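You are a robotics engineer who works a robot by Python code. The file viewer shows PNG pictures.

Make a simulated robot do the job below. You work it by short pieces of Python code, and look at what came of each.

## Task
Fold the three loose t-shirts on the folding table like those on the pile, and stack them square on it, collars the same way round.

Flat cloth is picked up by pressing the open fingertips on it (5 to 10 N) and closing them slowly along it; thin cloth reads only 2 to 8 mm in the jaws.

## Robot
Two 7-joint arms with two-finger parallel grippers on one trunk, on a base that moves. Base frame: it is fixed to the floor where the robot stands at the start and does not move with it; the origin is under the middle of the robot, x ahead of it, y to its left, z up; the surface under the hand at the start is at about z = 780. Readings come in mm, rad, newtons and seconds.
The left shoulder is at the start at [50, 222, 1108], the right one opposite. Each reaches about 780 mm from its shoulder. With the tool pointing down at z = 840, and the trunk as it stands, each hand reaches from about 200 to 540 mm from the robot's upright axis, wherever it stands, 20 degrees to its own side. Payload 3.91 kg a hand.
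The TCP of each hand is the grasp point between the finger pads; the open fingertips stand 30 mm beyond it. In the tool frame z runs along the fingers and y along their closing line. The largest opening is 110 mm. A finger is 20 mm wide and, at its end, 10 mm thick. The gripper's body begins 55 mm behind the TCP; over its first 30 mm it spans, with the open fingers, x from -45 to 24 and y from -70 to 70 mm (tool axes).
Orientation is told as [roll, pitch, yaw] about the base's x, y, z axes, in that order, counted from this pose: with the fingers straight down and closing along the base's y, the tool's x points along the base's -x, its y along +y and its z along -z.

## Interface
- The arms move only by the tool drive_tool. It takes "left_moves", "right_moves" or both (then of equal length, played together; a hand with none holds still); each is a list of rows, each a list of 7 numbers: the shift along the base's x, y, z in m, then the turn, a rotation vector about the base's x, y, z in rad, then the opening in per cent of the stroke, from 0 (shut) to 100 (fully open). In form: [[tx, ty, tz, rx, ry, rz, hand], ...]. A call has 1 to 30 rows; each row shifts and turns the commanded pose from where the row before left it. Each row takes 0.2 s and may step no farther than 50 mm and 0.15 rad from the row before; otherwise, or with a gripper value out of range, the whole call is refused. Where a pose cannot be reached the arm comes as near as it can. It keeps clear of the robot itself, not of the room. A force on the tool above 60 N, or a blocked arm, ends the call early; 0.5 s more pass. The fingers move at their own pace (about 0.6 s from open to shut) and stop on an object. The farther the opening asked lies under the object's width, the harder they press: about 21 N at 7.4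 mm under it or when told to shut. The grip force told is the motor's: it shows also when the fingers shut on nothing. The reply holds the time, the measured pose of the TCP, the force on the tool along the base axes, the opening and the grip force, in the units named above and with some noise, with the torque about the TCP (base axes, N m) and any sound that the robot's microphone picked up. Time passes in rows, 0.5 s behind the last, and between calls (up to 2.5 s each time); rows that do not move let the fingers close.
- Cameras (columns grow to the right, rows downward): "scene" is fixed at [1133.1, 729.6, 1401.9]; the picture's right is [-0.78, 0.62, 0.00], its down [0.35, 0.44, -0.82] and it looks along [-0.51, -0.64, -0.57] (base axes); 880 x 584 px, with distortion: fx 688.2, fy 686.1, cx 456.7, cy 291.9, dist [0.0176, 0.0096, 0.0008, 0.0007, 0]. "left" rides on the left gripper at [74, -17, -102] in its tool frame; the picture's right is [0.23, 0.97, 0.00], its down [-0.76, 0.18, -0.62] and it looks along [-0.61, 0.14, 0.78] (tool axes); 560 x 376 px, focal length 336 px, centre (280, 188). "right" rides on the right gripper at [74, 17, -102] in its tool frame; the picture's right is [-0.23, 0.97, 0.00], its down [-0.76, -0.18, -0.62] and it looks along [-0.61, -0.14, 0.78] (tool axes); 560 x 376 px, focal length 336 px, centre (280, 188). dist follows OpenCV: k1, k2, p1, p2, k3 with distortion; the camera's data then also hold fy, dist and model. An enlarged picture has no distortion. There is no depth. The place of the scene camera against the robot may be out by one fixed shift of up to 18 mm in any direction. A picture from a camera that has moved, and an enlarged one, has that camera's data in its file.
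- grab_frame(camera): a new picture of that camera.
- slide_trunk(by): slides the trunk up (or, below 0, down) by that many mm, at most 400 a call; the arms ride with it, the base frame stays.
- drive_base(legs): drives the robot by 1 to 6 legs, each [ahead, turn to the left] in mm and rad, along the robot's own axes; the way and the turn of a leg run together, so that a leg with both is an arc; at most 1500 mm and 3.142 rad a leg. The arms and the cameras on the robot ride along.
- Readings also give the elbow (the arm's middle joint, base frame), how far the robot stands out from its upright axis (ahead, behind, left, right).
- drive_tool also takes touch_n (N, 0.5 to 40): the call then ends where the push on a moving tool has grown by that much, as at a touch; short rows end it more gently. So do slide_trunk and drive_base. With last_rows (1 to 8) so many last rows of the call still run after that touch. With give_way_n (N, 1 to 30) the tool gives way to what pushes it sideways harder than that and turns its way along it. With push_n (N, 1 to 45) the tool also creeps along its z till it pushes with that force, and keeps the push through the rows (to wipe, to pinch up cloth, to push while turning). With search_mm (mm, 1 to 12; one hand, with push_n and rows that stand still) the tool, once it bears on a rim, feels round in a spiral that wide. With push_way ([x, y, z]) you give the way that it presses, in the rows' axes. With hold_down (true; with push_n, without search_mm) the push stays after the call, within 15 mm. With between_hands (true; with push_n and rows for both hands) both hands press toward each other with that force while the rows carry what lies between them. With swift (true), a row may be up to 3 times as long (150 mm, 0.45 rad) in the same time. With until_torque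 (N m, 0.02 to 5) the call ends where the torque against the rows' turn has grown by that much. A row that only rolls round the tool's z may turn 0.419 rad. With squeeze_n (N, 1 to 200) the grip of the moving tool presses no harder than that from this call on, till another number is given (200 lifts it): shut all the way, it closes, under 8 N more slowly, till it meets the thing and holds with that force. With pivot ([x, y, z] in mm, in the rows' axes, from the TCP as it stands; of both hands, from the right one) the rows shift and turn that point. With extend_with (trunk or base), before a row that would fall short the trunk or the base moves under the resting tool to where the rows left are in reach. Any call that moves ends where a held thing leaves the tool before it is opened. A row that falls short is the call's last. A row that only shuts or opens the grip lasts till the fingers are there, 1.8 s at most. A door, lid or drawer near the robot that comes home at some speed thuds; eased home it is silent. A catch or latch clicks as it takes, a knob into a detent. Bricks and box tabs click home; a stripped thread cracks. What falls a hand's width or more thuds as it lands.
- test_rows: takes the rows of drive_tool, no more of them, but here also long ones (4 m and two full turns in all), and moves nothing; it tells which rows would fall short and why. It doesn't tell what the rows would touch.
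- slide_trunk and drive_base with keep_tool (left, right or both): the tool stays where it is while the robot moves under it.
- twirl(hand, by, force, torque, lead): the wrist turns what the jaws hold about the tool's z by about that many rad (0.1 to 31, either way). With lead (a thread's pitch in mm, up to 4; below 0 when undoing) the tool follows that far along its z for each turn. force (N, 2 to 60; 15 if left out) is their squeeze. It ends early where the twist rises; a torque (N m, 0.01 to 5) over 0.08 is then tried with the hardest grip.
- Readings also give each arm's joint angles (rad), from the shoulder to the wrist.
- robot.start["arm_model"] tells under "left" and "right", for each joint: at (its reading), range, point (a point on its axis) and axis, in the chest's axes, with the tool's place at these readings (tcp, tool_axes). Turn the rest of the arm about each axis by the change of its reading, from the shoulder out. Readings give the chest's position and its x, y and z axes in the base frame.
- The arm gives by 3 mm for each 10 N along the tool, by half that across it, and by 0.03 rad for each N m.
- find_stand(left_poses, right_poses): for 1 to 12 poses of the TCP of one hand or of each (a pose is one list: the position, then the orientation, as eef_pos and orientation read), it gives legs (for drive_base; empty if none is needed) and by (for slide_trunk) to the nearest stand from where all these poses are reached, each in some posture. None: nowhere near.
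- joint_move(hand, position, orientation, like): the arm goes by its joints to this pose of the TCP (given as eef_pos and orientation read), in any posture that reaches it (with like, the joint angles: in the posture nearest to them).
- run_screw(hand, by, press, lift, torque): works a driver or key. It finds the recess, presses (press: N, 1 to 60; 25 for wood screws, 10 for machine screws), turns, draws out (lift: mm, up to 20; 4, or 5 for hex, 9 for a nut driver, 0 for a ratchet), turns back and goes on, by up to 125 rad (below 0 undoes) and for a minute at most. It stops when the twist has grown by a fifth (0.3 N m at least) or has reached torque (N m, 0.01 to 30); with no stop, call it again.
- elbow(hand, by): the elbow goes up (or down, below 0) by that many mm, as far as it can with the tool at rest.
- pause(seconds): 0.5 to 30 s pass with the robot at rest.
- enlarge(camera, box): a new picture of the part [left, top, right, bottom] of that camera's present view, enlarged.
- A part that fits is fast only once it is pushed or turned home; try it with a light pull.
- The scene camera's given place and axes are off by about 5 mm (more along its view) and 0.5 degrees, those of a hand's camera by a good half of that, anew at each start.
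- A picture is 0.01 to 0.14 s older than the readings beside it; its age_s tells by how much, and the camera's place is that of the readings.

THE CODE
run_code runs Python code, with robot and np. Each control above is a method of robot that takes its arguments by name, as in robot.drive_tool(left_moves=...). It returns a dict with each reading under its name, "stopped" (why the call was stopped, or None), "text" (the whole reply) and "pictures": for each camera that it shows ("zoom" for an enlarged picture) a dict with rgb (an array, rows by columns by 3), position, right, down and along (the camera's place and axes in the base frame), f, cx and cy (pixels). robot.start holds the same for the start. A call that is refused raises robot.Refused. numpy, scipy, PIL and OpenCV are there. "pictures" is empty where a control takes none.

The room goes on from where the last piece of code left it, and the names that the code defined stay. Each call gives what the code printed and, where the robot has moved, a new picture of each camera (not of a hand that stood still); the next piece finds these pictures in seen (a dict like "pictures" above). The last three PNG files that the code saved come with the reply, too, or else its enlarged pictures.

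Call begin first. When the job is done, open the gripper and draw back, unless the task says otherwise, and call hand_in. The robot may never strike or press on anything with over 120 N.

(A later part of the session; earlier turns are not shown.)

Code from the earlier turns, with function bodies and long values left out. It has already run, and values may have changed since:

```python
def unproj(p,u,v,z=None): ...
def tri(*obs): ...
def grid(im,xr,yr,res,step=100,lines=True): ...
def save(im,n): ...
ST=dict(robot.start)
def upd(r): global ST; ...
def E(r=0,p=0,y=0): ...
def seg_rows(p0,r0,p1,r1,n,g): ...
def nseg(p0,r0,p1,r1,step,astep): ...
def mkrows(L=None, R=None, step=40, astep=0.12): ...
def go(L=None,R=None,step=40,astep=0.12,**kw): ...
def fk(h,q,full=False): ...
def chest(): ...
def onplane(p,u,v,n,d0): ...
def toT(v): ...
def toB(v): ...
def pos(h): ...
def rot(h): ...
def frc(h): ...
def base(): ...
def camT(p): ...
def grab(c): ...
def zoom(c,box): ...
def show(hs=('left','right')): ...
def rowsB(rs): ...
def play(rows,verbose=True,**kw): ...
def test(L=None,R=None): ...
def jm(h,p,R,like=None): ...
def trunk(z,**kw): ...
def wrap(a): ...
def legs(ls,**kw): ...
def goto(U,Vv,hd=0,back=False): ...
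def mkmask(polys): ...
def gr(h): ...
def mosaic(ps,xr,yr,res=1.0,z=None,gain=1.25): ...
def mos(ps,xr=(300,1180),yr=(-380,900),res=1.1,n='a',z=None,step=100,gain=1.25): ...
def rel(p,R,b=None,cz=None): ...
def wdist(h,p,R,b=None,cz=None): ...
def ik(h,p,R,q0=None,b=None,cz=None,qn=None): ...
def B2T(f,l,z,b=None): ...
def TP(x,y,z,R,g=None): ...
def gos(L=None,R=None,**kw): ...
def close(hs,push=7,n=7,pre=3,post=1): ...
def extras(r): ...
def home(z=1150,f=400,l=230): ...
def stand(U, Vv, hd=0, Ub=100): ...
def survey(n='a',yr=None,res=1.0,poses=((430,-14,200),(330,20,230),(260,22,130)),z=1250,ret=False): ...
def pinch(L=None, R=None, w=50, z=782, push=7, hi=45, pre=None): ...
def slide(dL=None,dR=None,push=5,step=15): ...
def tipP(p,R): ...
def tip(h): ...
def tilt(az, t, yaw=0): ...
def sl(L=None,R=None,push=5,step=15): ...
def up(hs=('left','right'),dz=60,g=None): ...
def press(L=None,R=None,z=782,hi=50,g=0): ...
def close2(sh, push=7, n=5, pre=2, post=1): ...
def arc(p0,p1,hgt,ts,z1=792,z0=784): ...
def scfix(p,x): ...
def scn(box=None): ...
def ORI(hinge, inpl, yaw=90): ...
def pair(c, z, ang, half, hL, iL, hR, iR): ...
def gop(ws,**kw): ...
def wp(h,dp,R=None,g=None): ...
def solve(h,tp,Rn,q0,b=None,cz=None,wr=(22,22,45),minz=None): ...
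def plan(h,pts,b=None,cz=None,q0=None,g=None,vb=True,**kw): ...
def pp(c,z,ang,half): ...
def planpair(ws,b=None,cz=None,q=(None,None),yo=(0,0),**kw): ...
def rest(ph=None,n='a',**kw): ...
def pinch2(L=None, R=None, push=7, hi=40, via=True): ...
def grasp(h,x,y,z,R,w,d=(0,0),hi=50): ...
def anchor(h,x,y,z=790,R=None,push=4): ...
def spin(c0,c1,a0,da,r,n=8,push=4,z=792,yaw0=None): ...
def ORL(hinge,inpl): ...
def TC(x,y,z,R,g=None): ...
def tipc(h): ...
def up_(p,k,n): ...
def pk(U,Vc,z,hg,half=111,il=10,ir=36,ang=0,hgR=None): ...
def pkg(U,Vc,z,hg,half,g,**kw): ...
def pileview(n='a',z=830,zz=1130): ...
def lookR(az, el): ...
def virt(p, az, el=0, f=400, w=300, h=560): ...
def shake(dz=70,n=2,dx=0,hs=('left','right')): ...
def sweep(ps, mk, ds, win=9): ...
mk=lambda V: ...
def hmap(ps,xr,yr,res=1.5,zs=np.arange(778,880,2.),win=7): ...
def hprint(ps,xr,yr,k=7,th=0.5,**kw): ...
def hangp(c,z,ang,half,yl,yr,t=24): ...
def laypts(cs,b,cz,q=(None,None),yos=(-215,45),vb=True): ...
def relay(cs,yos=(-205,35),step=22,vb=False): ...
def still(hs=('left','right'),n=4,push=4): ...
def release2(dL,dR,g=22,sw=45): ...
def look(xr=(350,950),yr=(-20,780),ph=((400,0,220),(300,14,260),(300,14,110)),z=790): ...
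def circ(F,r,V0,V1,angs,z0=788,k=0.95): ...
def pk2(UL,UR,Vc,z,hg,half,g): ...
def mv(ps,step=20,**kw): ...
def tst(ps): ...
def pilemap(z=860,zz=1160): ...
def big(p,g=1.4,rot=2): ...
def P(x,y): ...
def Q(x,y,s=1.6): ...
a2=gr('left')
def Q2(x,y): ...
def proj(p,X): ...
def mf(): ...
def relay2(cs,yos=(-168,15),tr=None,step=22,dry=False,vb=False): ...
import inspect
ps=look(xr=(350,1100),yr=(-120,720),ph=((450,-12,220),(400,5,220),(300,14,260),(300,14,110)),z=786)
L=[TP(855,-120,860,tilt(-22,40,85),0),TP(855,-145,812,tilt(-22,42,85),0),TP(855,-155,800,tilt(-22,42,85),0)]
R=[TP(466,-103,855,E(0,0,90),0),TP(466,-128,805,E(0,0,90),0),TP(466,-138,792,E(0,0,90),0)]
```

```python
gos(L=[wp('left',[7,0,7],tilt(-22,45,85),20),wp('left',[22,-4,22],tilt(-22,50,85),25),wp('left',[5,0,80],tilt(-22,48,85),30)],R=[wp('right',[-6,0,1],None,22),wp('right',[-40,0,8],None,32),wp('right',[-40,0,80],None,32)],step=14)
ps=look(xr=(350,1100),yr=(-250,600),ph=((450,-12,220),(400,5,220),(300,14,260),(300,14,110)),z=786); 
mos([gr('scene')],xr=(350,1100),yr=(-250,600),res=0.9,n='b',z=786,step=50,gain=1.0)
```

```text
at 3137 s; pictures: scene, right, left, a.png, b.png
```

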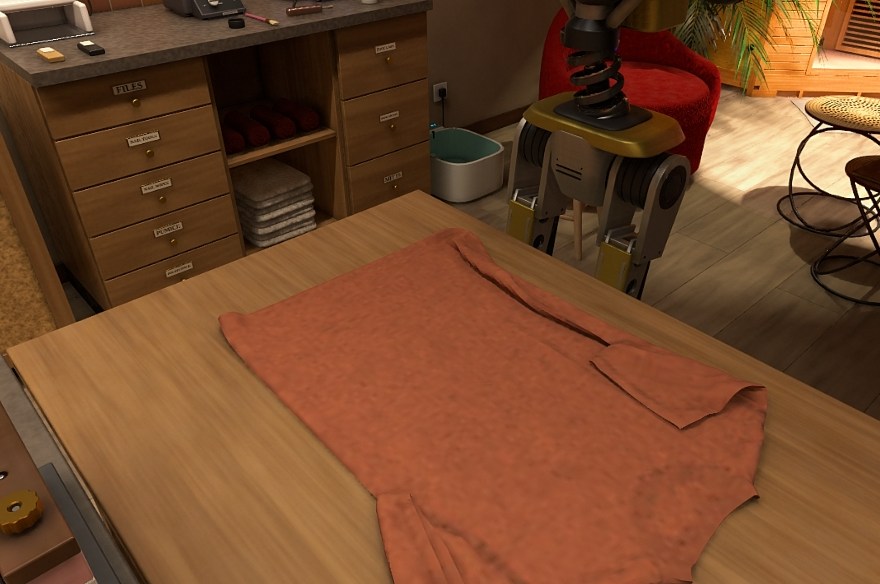

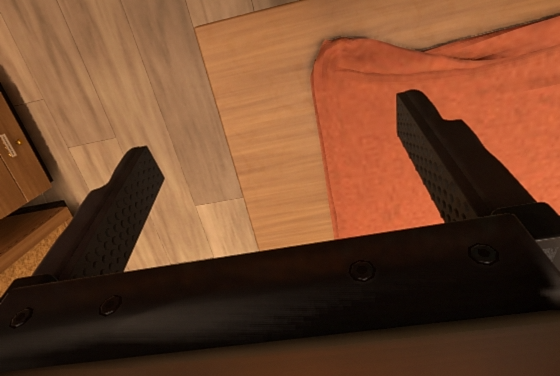

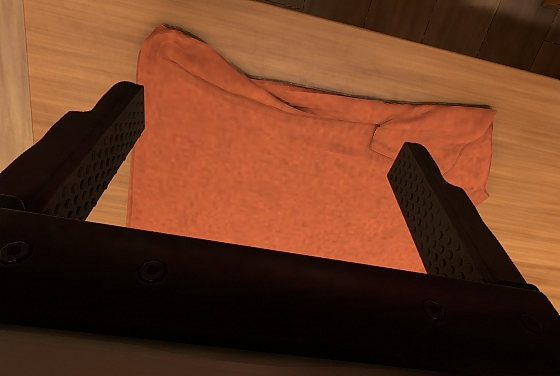

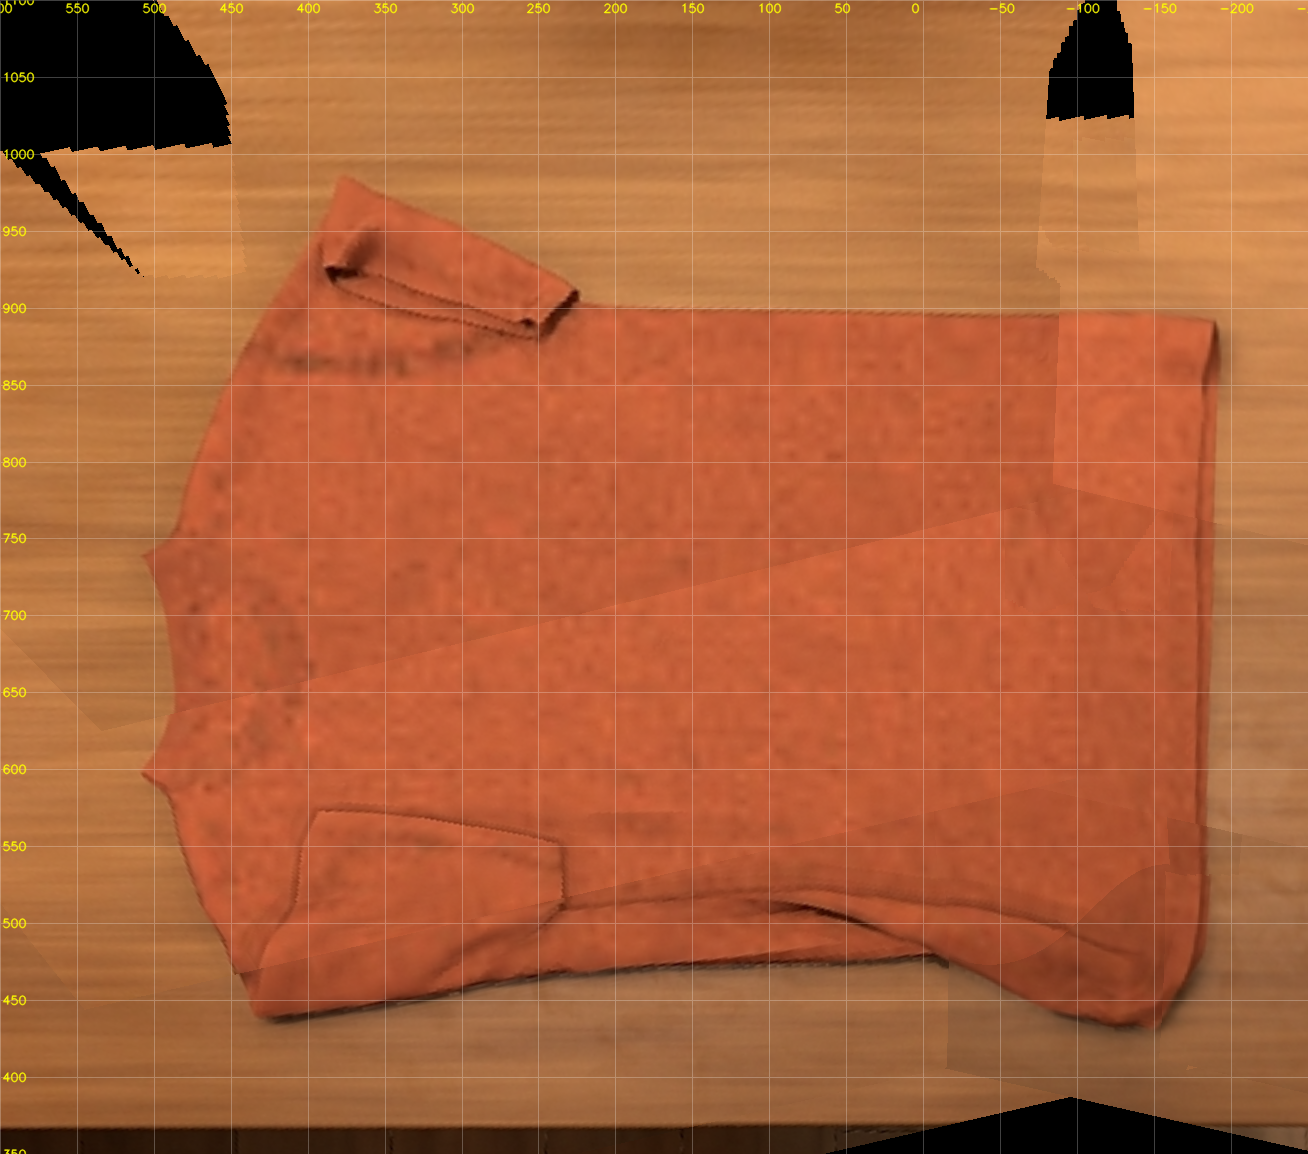

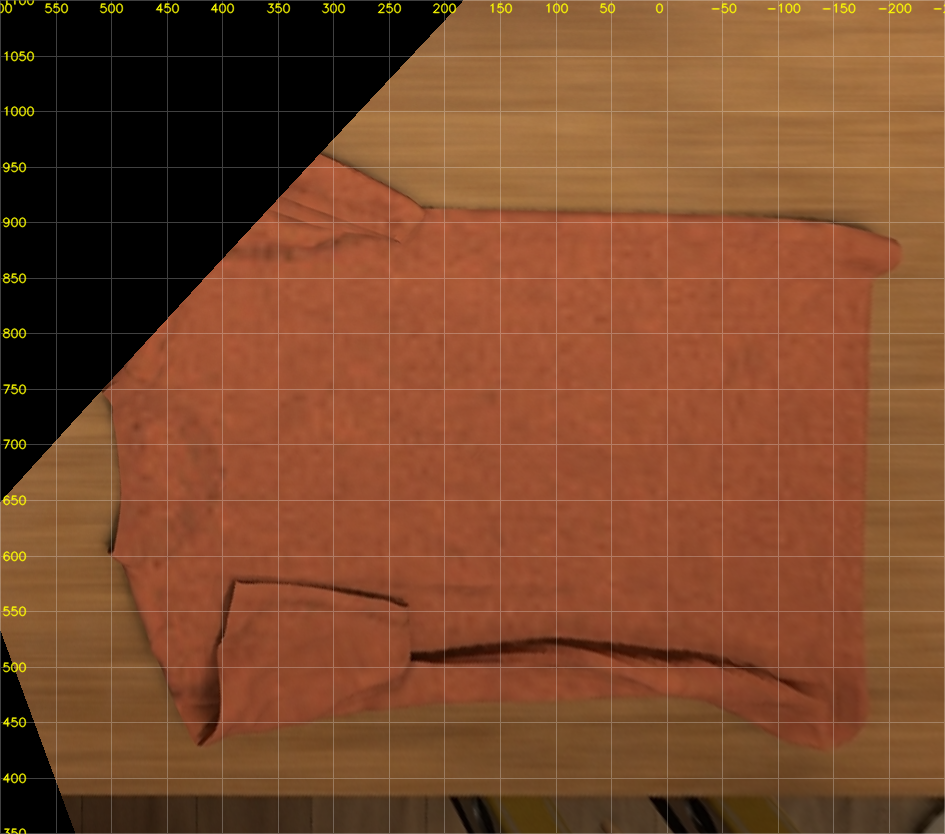

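```python
home(1200,f=380)
stand(170,115,0)
trunk(1080)
gos(L=[TP(500,400,900,E(0,0,0),100)],R=[TP(400,-150,900,E(0,0,0),100)])
a1=gr('left'); b1=gr('right')
gos(L=[TP(500,345,900,E(0,0,0),100)],R=[TP(400,-205,900,E(0,0,0),100)])
a2=gr('left'); b2=gr('right')
save(np.vstack([np.hstack([a1['rgb'],a2['rgb']]),np.hstack([b1['rgb'],b2['rgb']])]),'a')
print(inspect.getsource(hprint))
```

```text
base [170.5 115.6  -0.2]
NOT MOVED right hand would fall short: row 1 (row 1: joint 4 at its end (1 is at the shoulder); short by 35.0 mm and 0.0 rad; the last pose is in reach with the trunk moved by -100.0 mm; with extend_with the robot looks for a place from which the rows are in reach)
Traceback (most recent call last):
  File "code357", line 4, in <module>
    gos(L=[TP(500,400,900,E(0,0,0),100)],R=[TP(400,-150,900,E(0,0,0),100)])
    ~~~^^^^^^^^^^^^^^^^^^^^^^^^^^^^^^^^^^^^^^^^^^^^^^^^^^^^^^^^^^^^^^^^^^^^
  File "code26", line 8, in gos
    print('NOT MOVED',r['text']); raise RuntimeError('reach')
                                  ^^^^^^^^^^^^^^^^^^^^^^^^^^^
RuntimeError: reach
at 3152 s; pictures: scene, right, left
```

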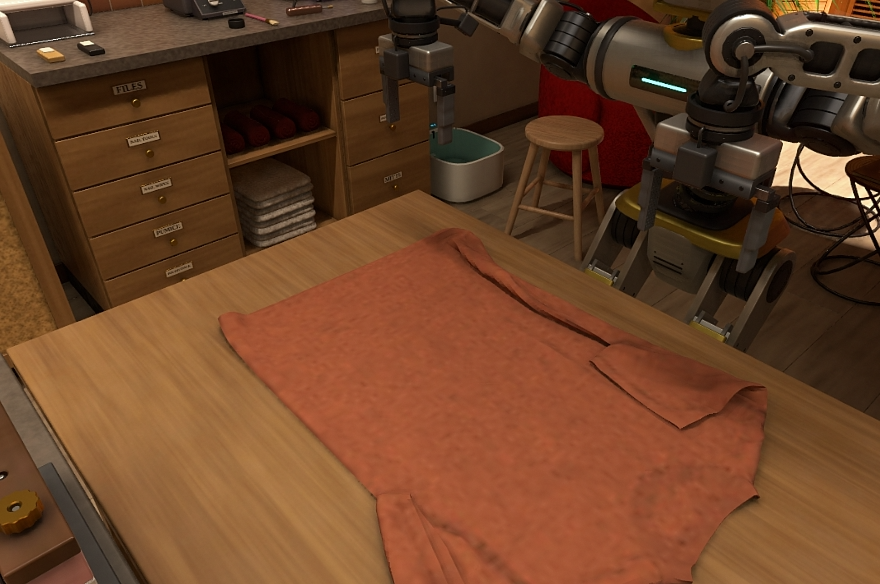

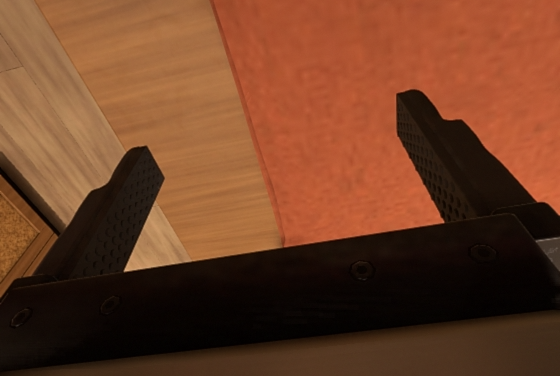

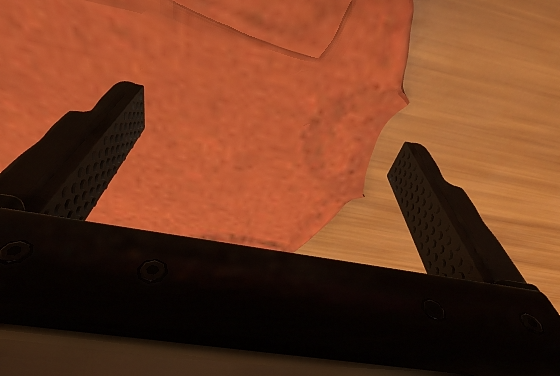

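```python
legs([[-60,0]])
trunk(1060)
gos(L=[TP(500,400,900,E(0,0,0),100)],R=[TP(410,-150,900,E(0,10,0),100)])
a1=gr('left'); b1=gr('right')
gos(L=[TP(500,345,900,E(0,0,0),100)],R=[TP(410,-205,900,E(0,10,0),100)])
a2=gr('left'); b2=gr('right')
save(np.vstack([np.hstack([a1['rgb'],a2['rgb']]),np.hstack([b1['rgb'],b2['rgb']])]),'a')
```

```text
at 3157 s; pictures: scene, right, left, a.png
```

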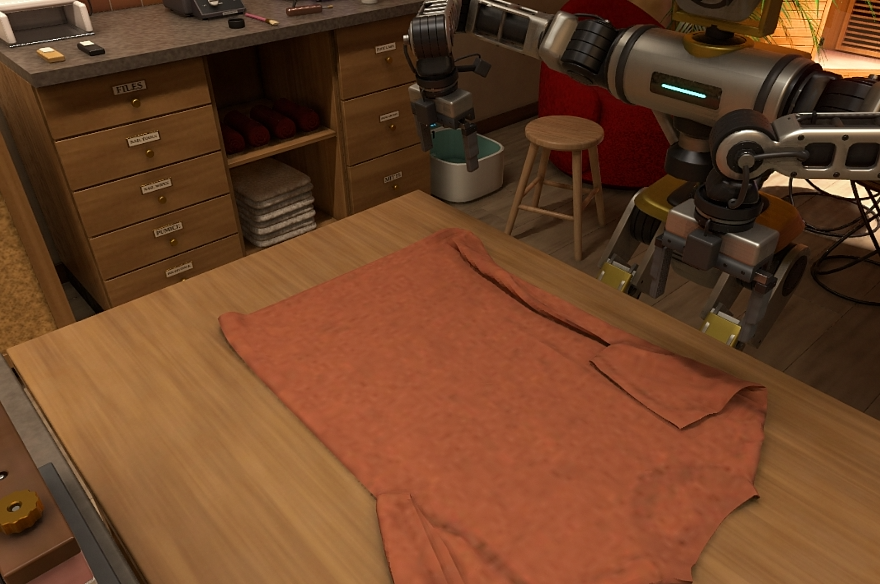

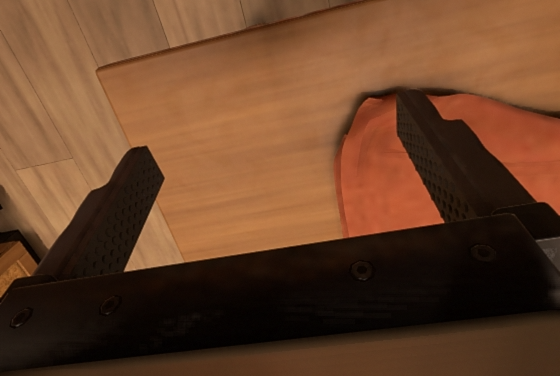

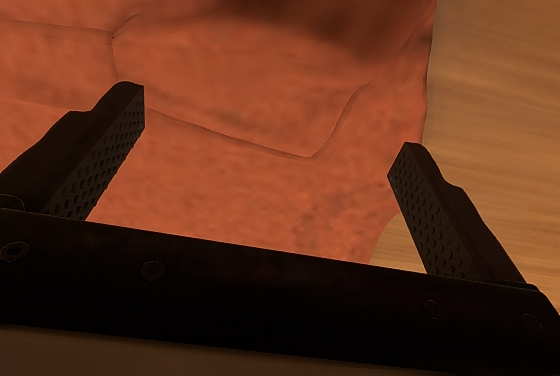

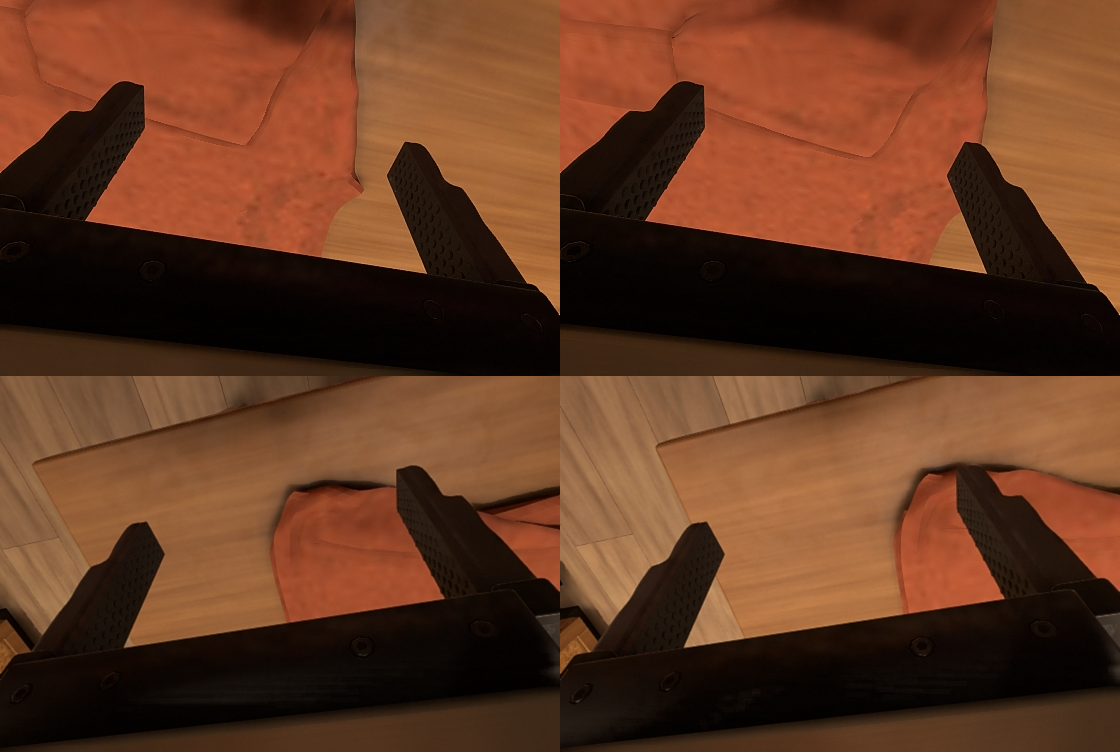

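```python
print(tri((a1,247,145),(a2,313,157)), tri((a1,285,72),(a2,357,89)), tri((a1,41,80),(a2,118,80)))
print(tri((b1,292,115),(b2,365,98)))
s1=scn([660,360,800,453]); save(s1['rgb'],'a'); s2=scn([420,215,540,295]); save(s2['rgb'],'b')
hprint([a1,a2],(480,620),(300,460))
```

```text
(array([570.8, 388.5, 798.8]), [0.5, 0.5]) (array([509.4, 404.7, 792.3]), [0.2, 0.2]) (array([547.4, 235.3, 795.5]), [6.3, 6.3])
(array([ 434.4, -150.7,  783.4]), [0.4, 0.4])
620  864  864  790  864  864  864  790  864  864  864  782  780  796  864  864  864
609  870  870  870  790  788  870  870  870  786  798  790  788  870  788  786  778
599  878  878  878  792  778  878  790  878  794  878  802  800  788  792  878  786
588  788  788  802  788  786  790  794    .  778  778  778  778  796  778    .    .
578  786  786  786  792  788  800    .  788  788  788  790  786  784  782  778  870
567  784  786  788  788  790  806  794  796  804  804  806  800  800  796  778    .
557  786  786  788  794  796    .  796  800  818  822  822  818  816  788  778    .
546  786    .  784  786  794  794  798  796  792  796  838  834  832  796    .    .
536  786  786  788  790  796  794  798  798  794  792  854  796  796    .    .    .
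525  788  792  792  790  794  792  796  796  800  796  870  868  778    .    .    .
515  798  794  794  796  800  794  794  790  792  790  796  798  794  788    .    .
504  794  796  790  796    .  800  800  804  804  802  798    .  806  800  794    .
494  790  792  792    .    .  804  808  818  828  778  784  796    .    .    .    .
483  846  792  778  786  788  778  816  824  778  778  808  810  810  778  788  808
     460  450  439  428  418  408  397  386  376  366  355  344  334  324  313  302
at 3157 s; pictures: a.png, b.png
```

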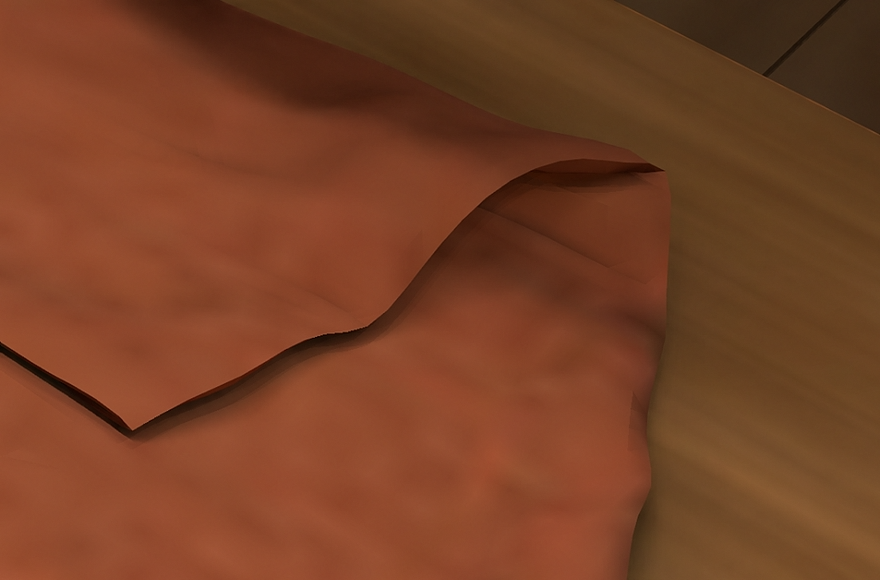

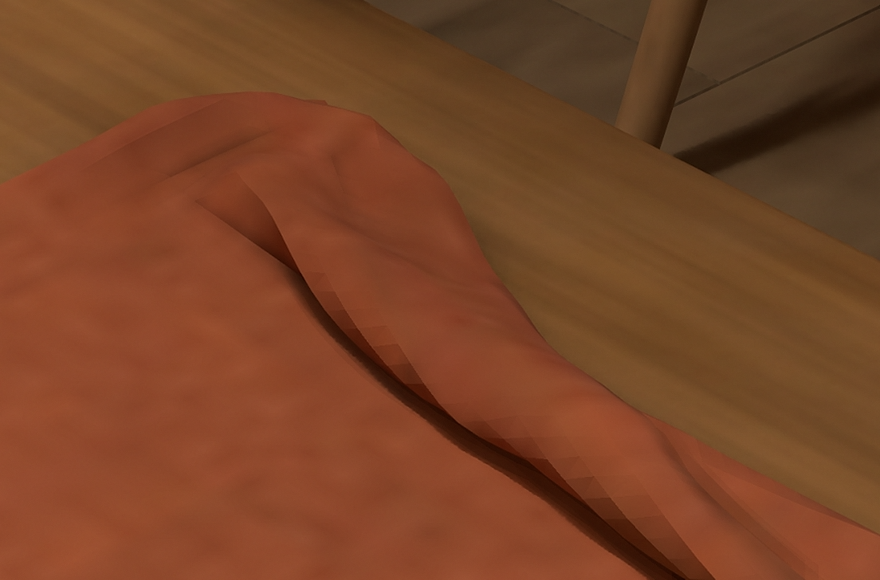

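```python
pinch2(R=(436,-152,E(0,0,90),47,(1,0),785),push=7)
gos(L=[TP(540,365,880,E(0,0,-45),47)])
grasp('left',560,374,790,E(0,0,-90),47,d=(-1,0),hi=45)
gos(L=[wp('left',[8,-2,30])],R=[wp('right',[8,0,25])],step=15)
save(scn([600,300,840,460])['rgb'],'a'); show()
```

```text
right tip [ 460.6 -151.9  782.1] w 4.3 gf 5.6 F [-1.2  0.7  8.8]
  left tip [537.4 375.  790.6] w 2.4 gf 20.8 F [ 1.4 -0.3  0. ]
left pos [545.7 372.  849.4] ori [ -0.4   0.1 -90.2] F [ 0.9  0.3 -0.7] w 2.4 gf 21.2 elb [ 344.  569. 1103.] q [ 1.84  0.95 -1.97  1.83  1.68 -1.36 -0.73]
right pos [ 467.9 -151.8  835.7] ori [ 0.2  0.2 90. ] F [ 0.2 -0.3 -0.5] w 3.8 gf 5.4 elb [ 296. -374. 1094.] q [ 1.92  1.15 -2.09  2.15  1.58 -1.33 -0.61]
t 3169.5 base [108.6 114.9  -0.1] chestz 1055.3 stopped None 08:46
at 3170 s; pictures: scene, right, left, a.png
```

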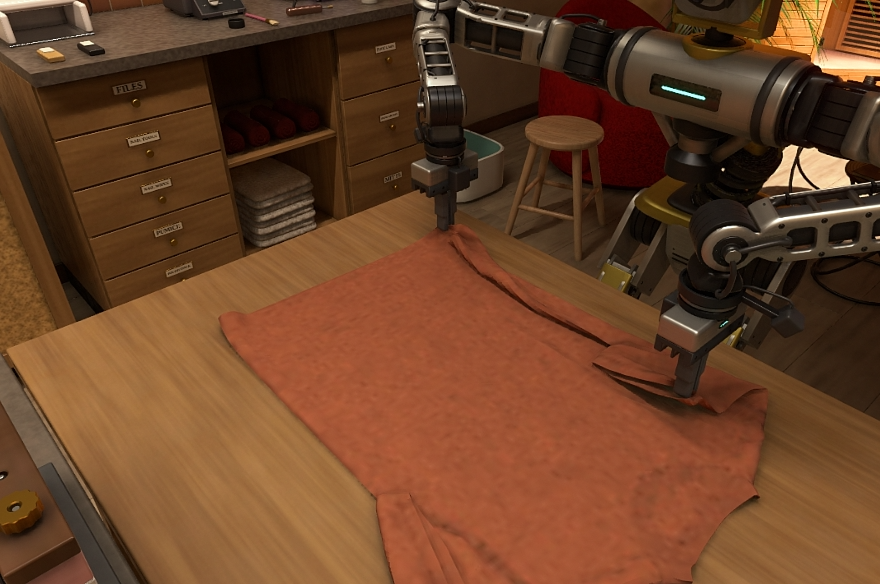

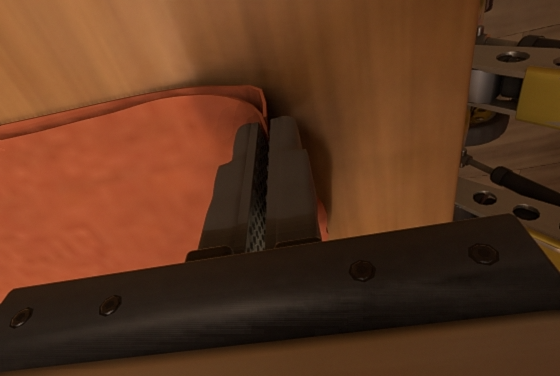

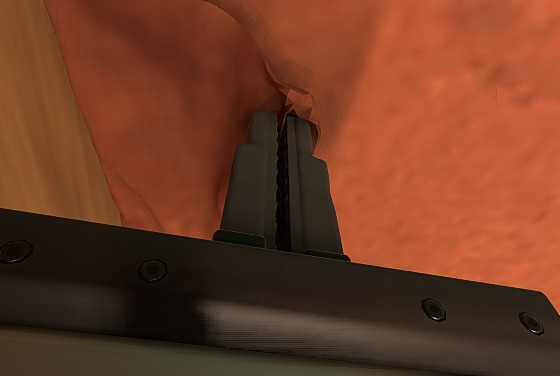

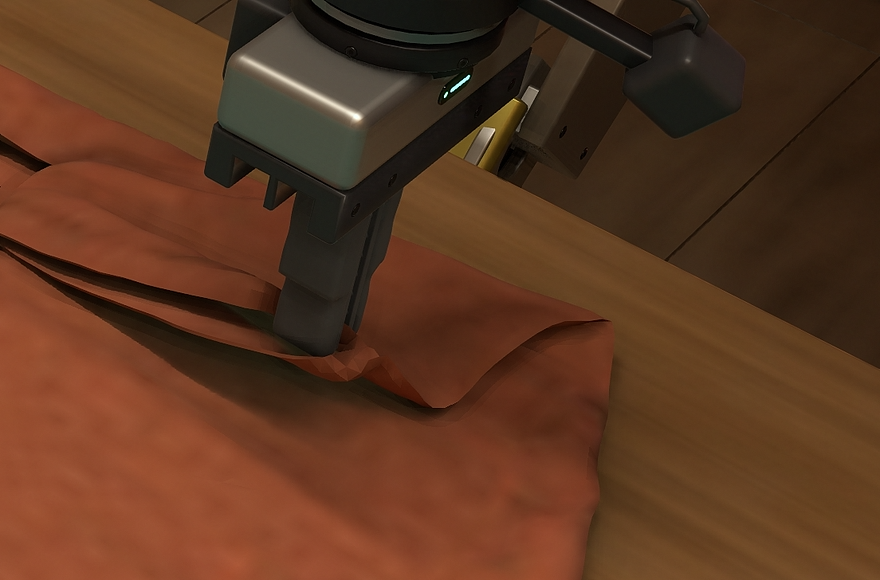

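```python
play({'right':[[0,0,0,0,0,0,0]]*3}); print(ST['right_gripper_width'],ST['right_gripper_force'])
gos(L=[TP(570,366,860,E(0,0,-90),0),TP(615,358,890,E(0,0,-90),0)],R=[TP(490,-153,835,E(0,0,90),0),TP(530,-156,850,E(0,0,90),0)],step=15)
show()
```

```text
3.8 4.6
left pos [614.9 357.2 919.7] ori [  0.2   0.1 -89.6] F [ 0.2 -0.6 -0.8] w 2.4 gf 21.0 elb [ 384.  526. 1125.] q [ 1.89  0.75 -1.88  1.49  1.81 -1.5  -0.87]
right pos [ 531.2 -157.1  879.9] ori [ 0.  -0.2 90.1] F [0.6 0.6 0.6] w 3.8 gf 5.5 elb [ 319. -350. 1117.] q [ 1.96  1.02 -2.02  1.9   1.73 -1.4  -0.76]
t 3172.3 base [108.6 114.9  -0.1] chestz 1058.6 stopped None 08:46
at 3172 s; pictures: scene, right, left
```

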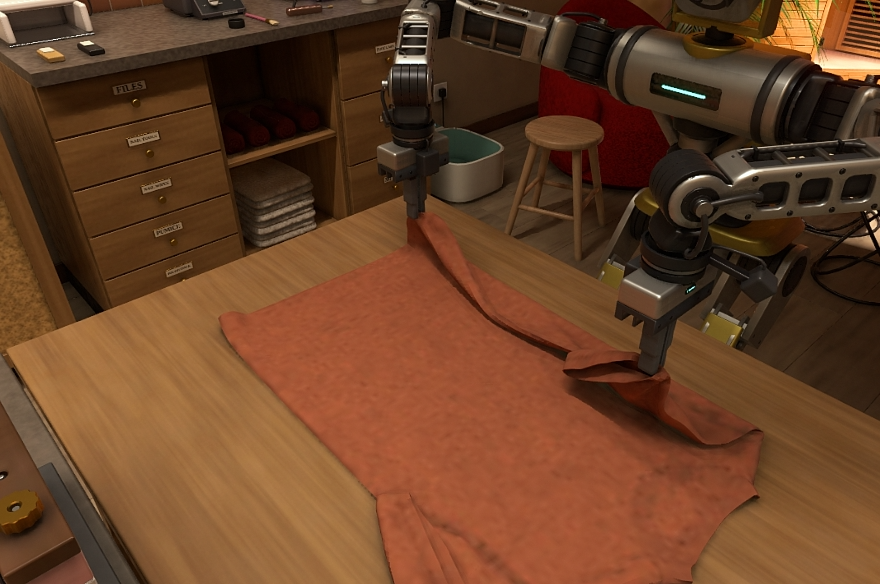

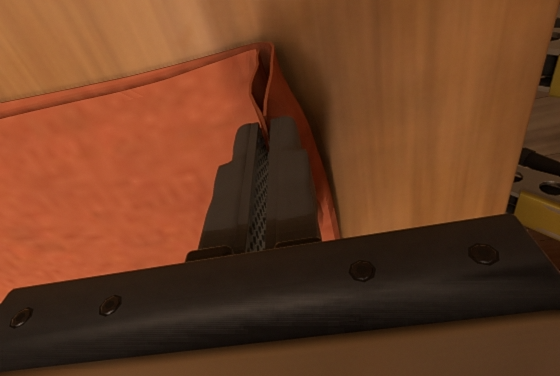

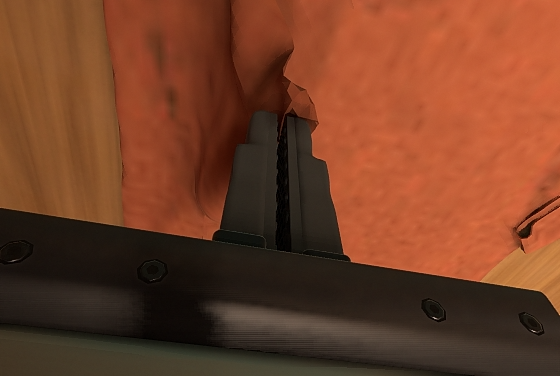

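```python
gos(L=[TP(665,350,870,E(0,0,-90),0),TP(705,343,825,E(0,0,-90),0),TP(718,341,803,E(0,0,-90),0)],R=[TP(560,-159,840,tilt(180,12,90),0),TP(585,-162,815,tilt(180,24,90),0),TP(592,-163,800,tilt(180,28,90),0)],step=15)
show(); mos([gr('scene')],xr=(350,1000),yr=(-250,600),res=0.8,n='b',z=790,step=50,gain=1.0);
```

```text
left pos [719.2 341.  833.8] ori [  0.1  -0.5 -90.1] F [ 0.1 -0.4  0.1] w 2.4 gf 21.1 elb [ 445.  427. 1066.] q [ 1.62  0.36 -1.87  0.75  1.82 -1.4  -1.21]
right pos [ 605.8 -163.4  830.1] ori [27.9 -0.2 89.7] F [-0.3  0.8 -0.2] w 3.5 gf 4.5 elb [ 425. -242. 1072.] q [ 1.66  0.53 -2.02  0.94  2.04 -1.75 -1.23]
t 3175.7 base [108.6 114.9  -0.1] chestz 1058.7 stopped None 08:47
at 3176 s; pictures: scene, right, left, b.png
```

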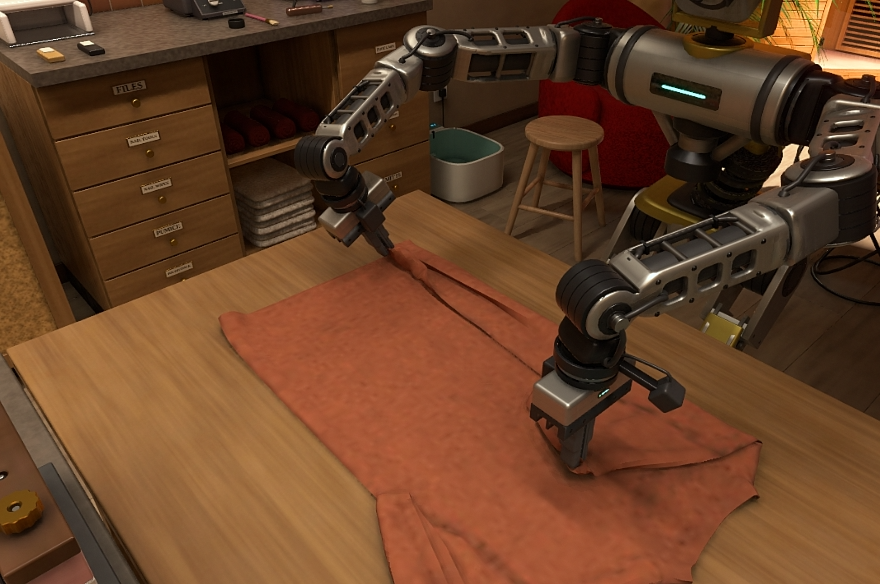

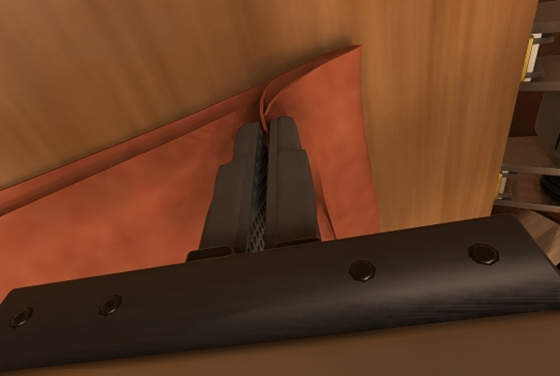

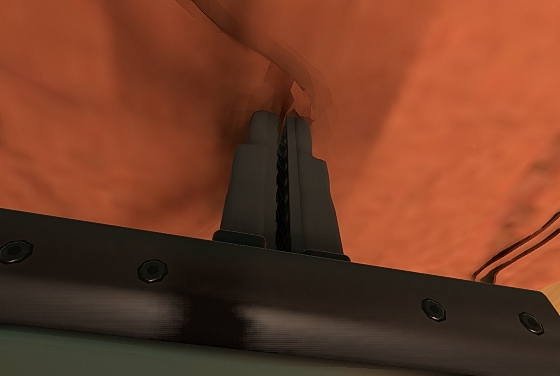

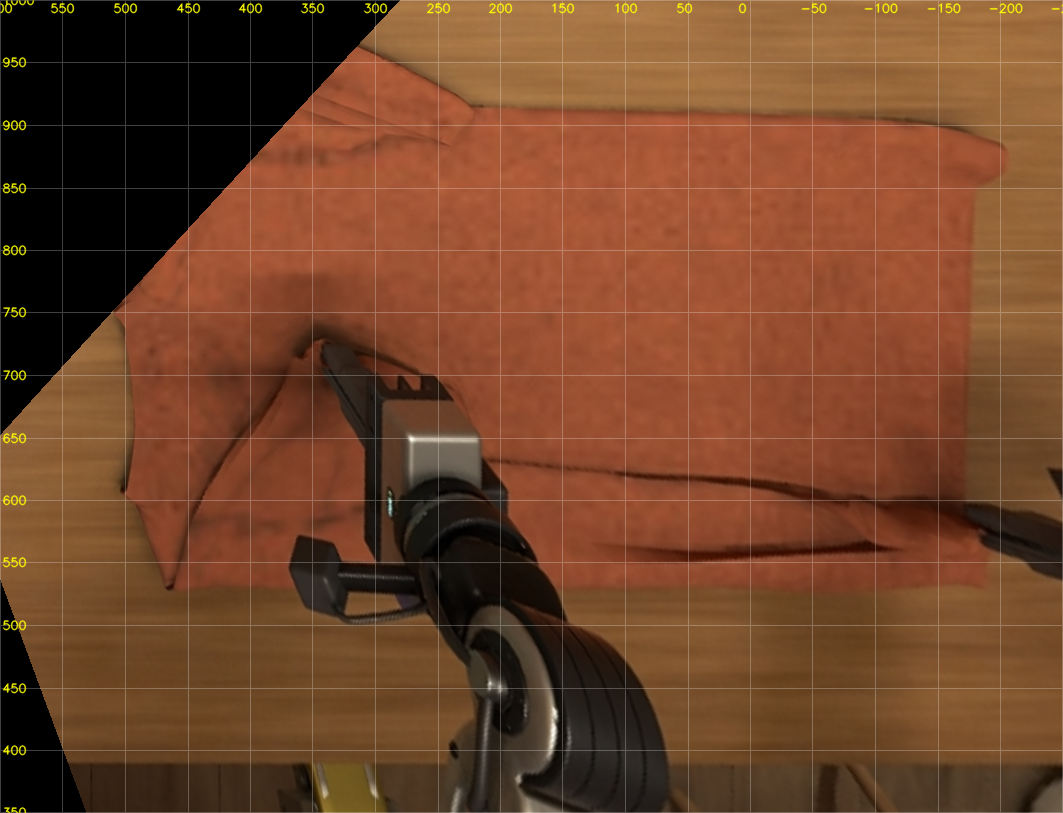

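```python
gos(L=[wp('left',[0,0,-5])],R=[wp('right',[0,0,-3])])
gos(L=[wp('left',[6,0,1],tilt(0,4,-90),22),wp('left',[45,0,8],tilt(0,18,-90),32),wp('left',[45,0,70],tilt(0,18,-90),32)],R=[wp('right',[6,0,1],tilt(180,22,90),22),wp('right',[45,0,6],tilt(180,10,90),32),wp('right',[45,0,70],tilt(180,0,90),32)],step=14)
ps=look(xr=(450,1050),yr=(-250,600),ph=((480,-12,220),(450,5,220),(350,10,260),(350,10,110)),z=788)
```

```text
at 3189 s; pictures: scene, right, left, a.png
```

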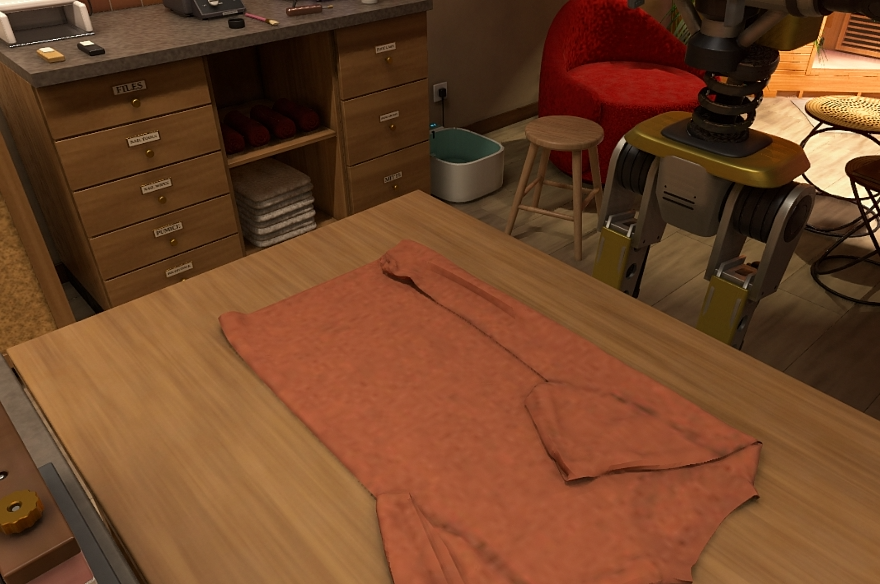

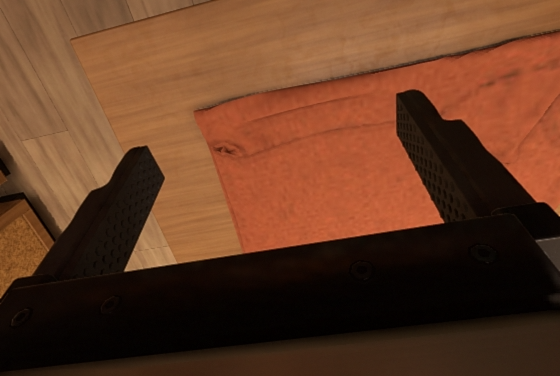

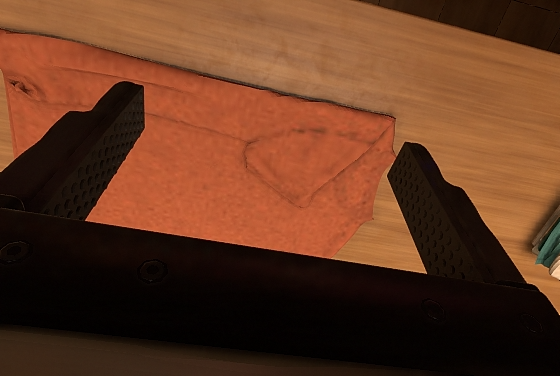

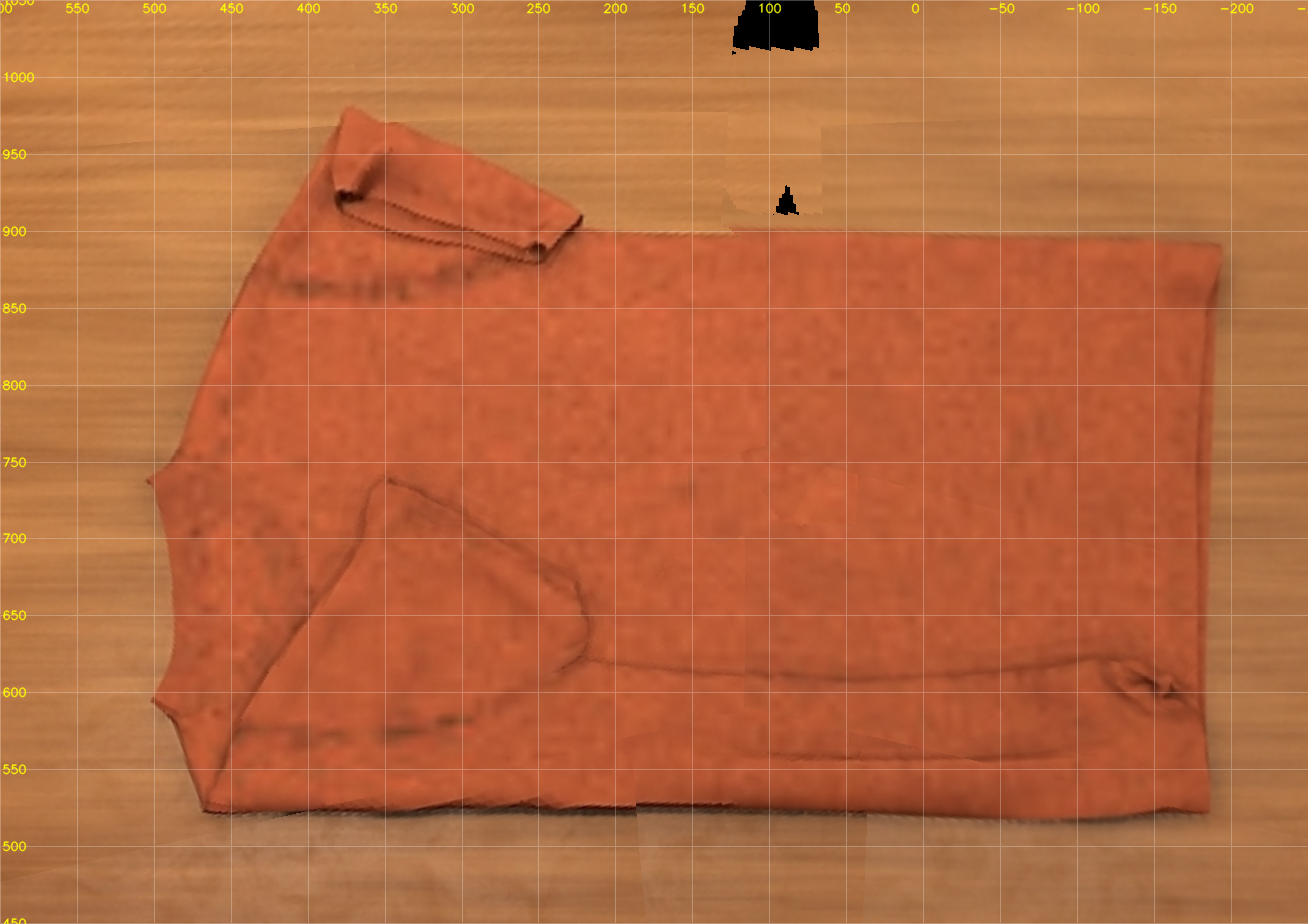

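```python
s1=scn([355,230,475,310]); save(s1['rgb'],'a')
trunk(1060)
gos(R=[TP(540,-170,880,E(0,0,0),100)]); b1=gr('right'); zb=zoom('right',[180,60,420,220]); save(zb['rgb'],'b')
```

```text
at 3194 s; pictures: scene, right, left, a.png, b.png
```

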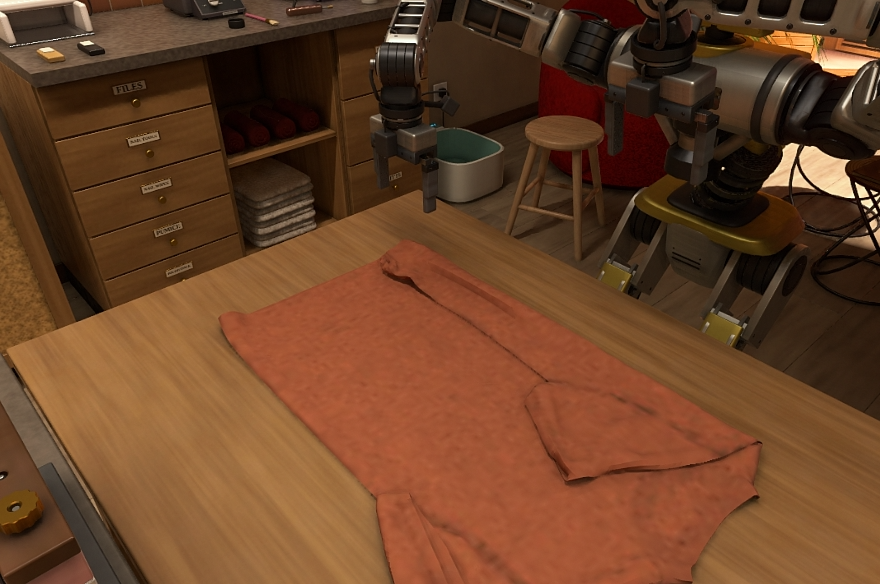

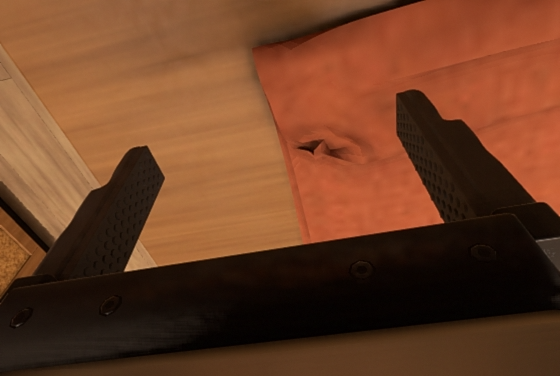

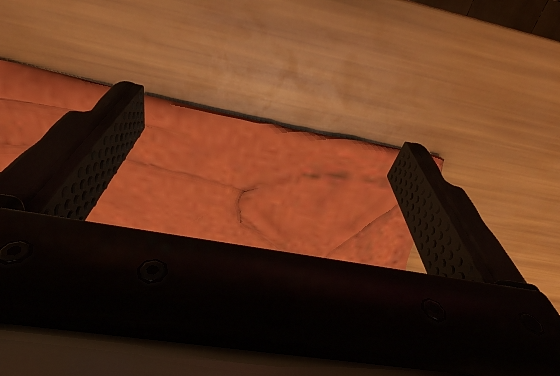

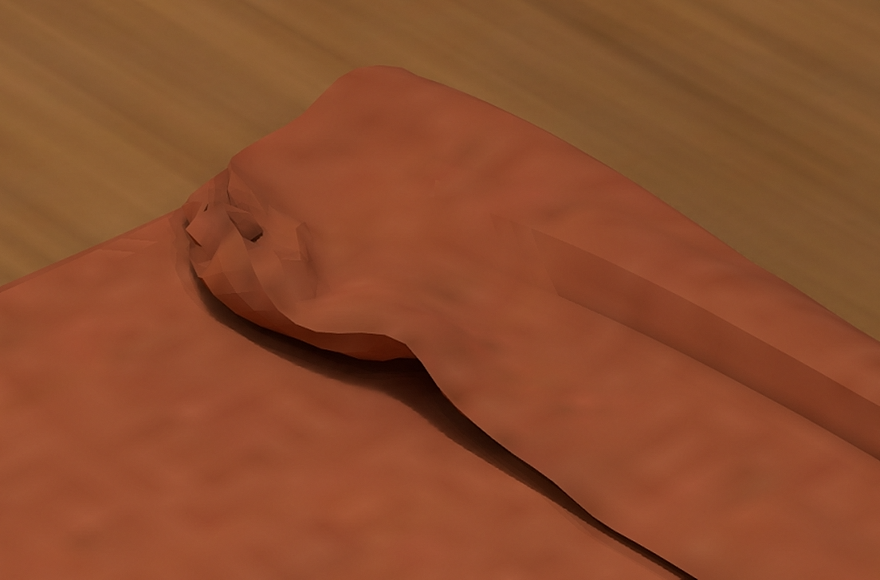

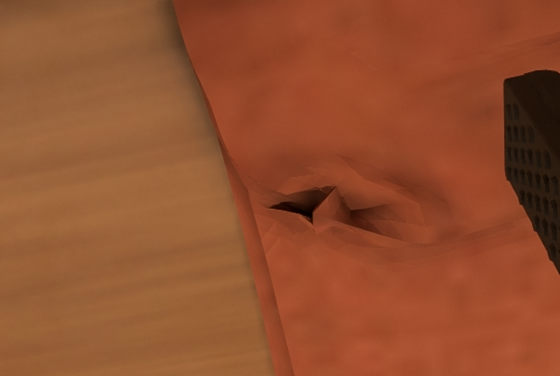

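```python
press(R=(597,-150,E(0,0,90),806))
still(('right',),n=5,push=3); print(tip('right').round(1),frc('right').round(1))
play({'right':[[0.0035,0,0,0,0,0,float(g)] for g in np.linspace(6,40,6)]},push_n=2.5,push_way=[0,0,-1]); print(tip('right').round(1),frc('right').round(1))
up(('right',),70)
s1=scn([355,230,475,310]); save(s1['rgb'],'a')
```

```text
[ 598.  -150.1  802.6] [-0.3  0.   1. ]
[ 618.6 -151.7  796.7] [ 0.2 -0.6  0.1]
at 3202 s; pictures: scene, right, a.png
```

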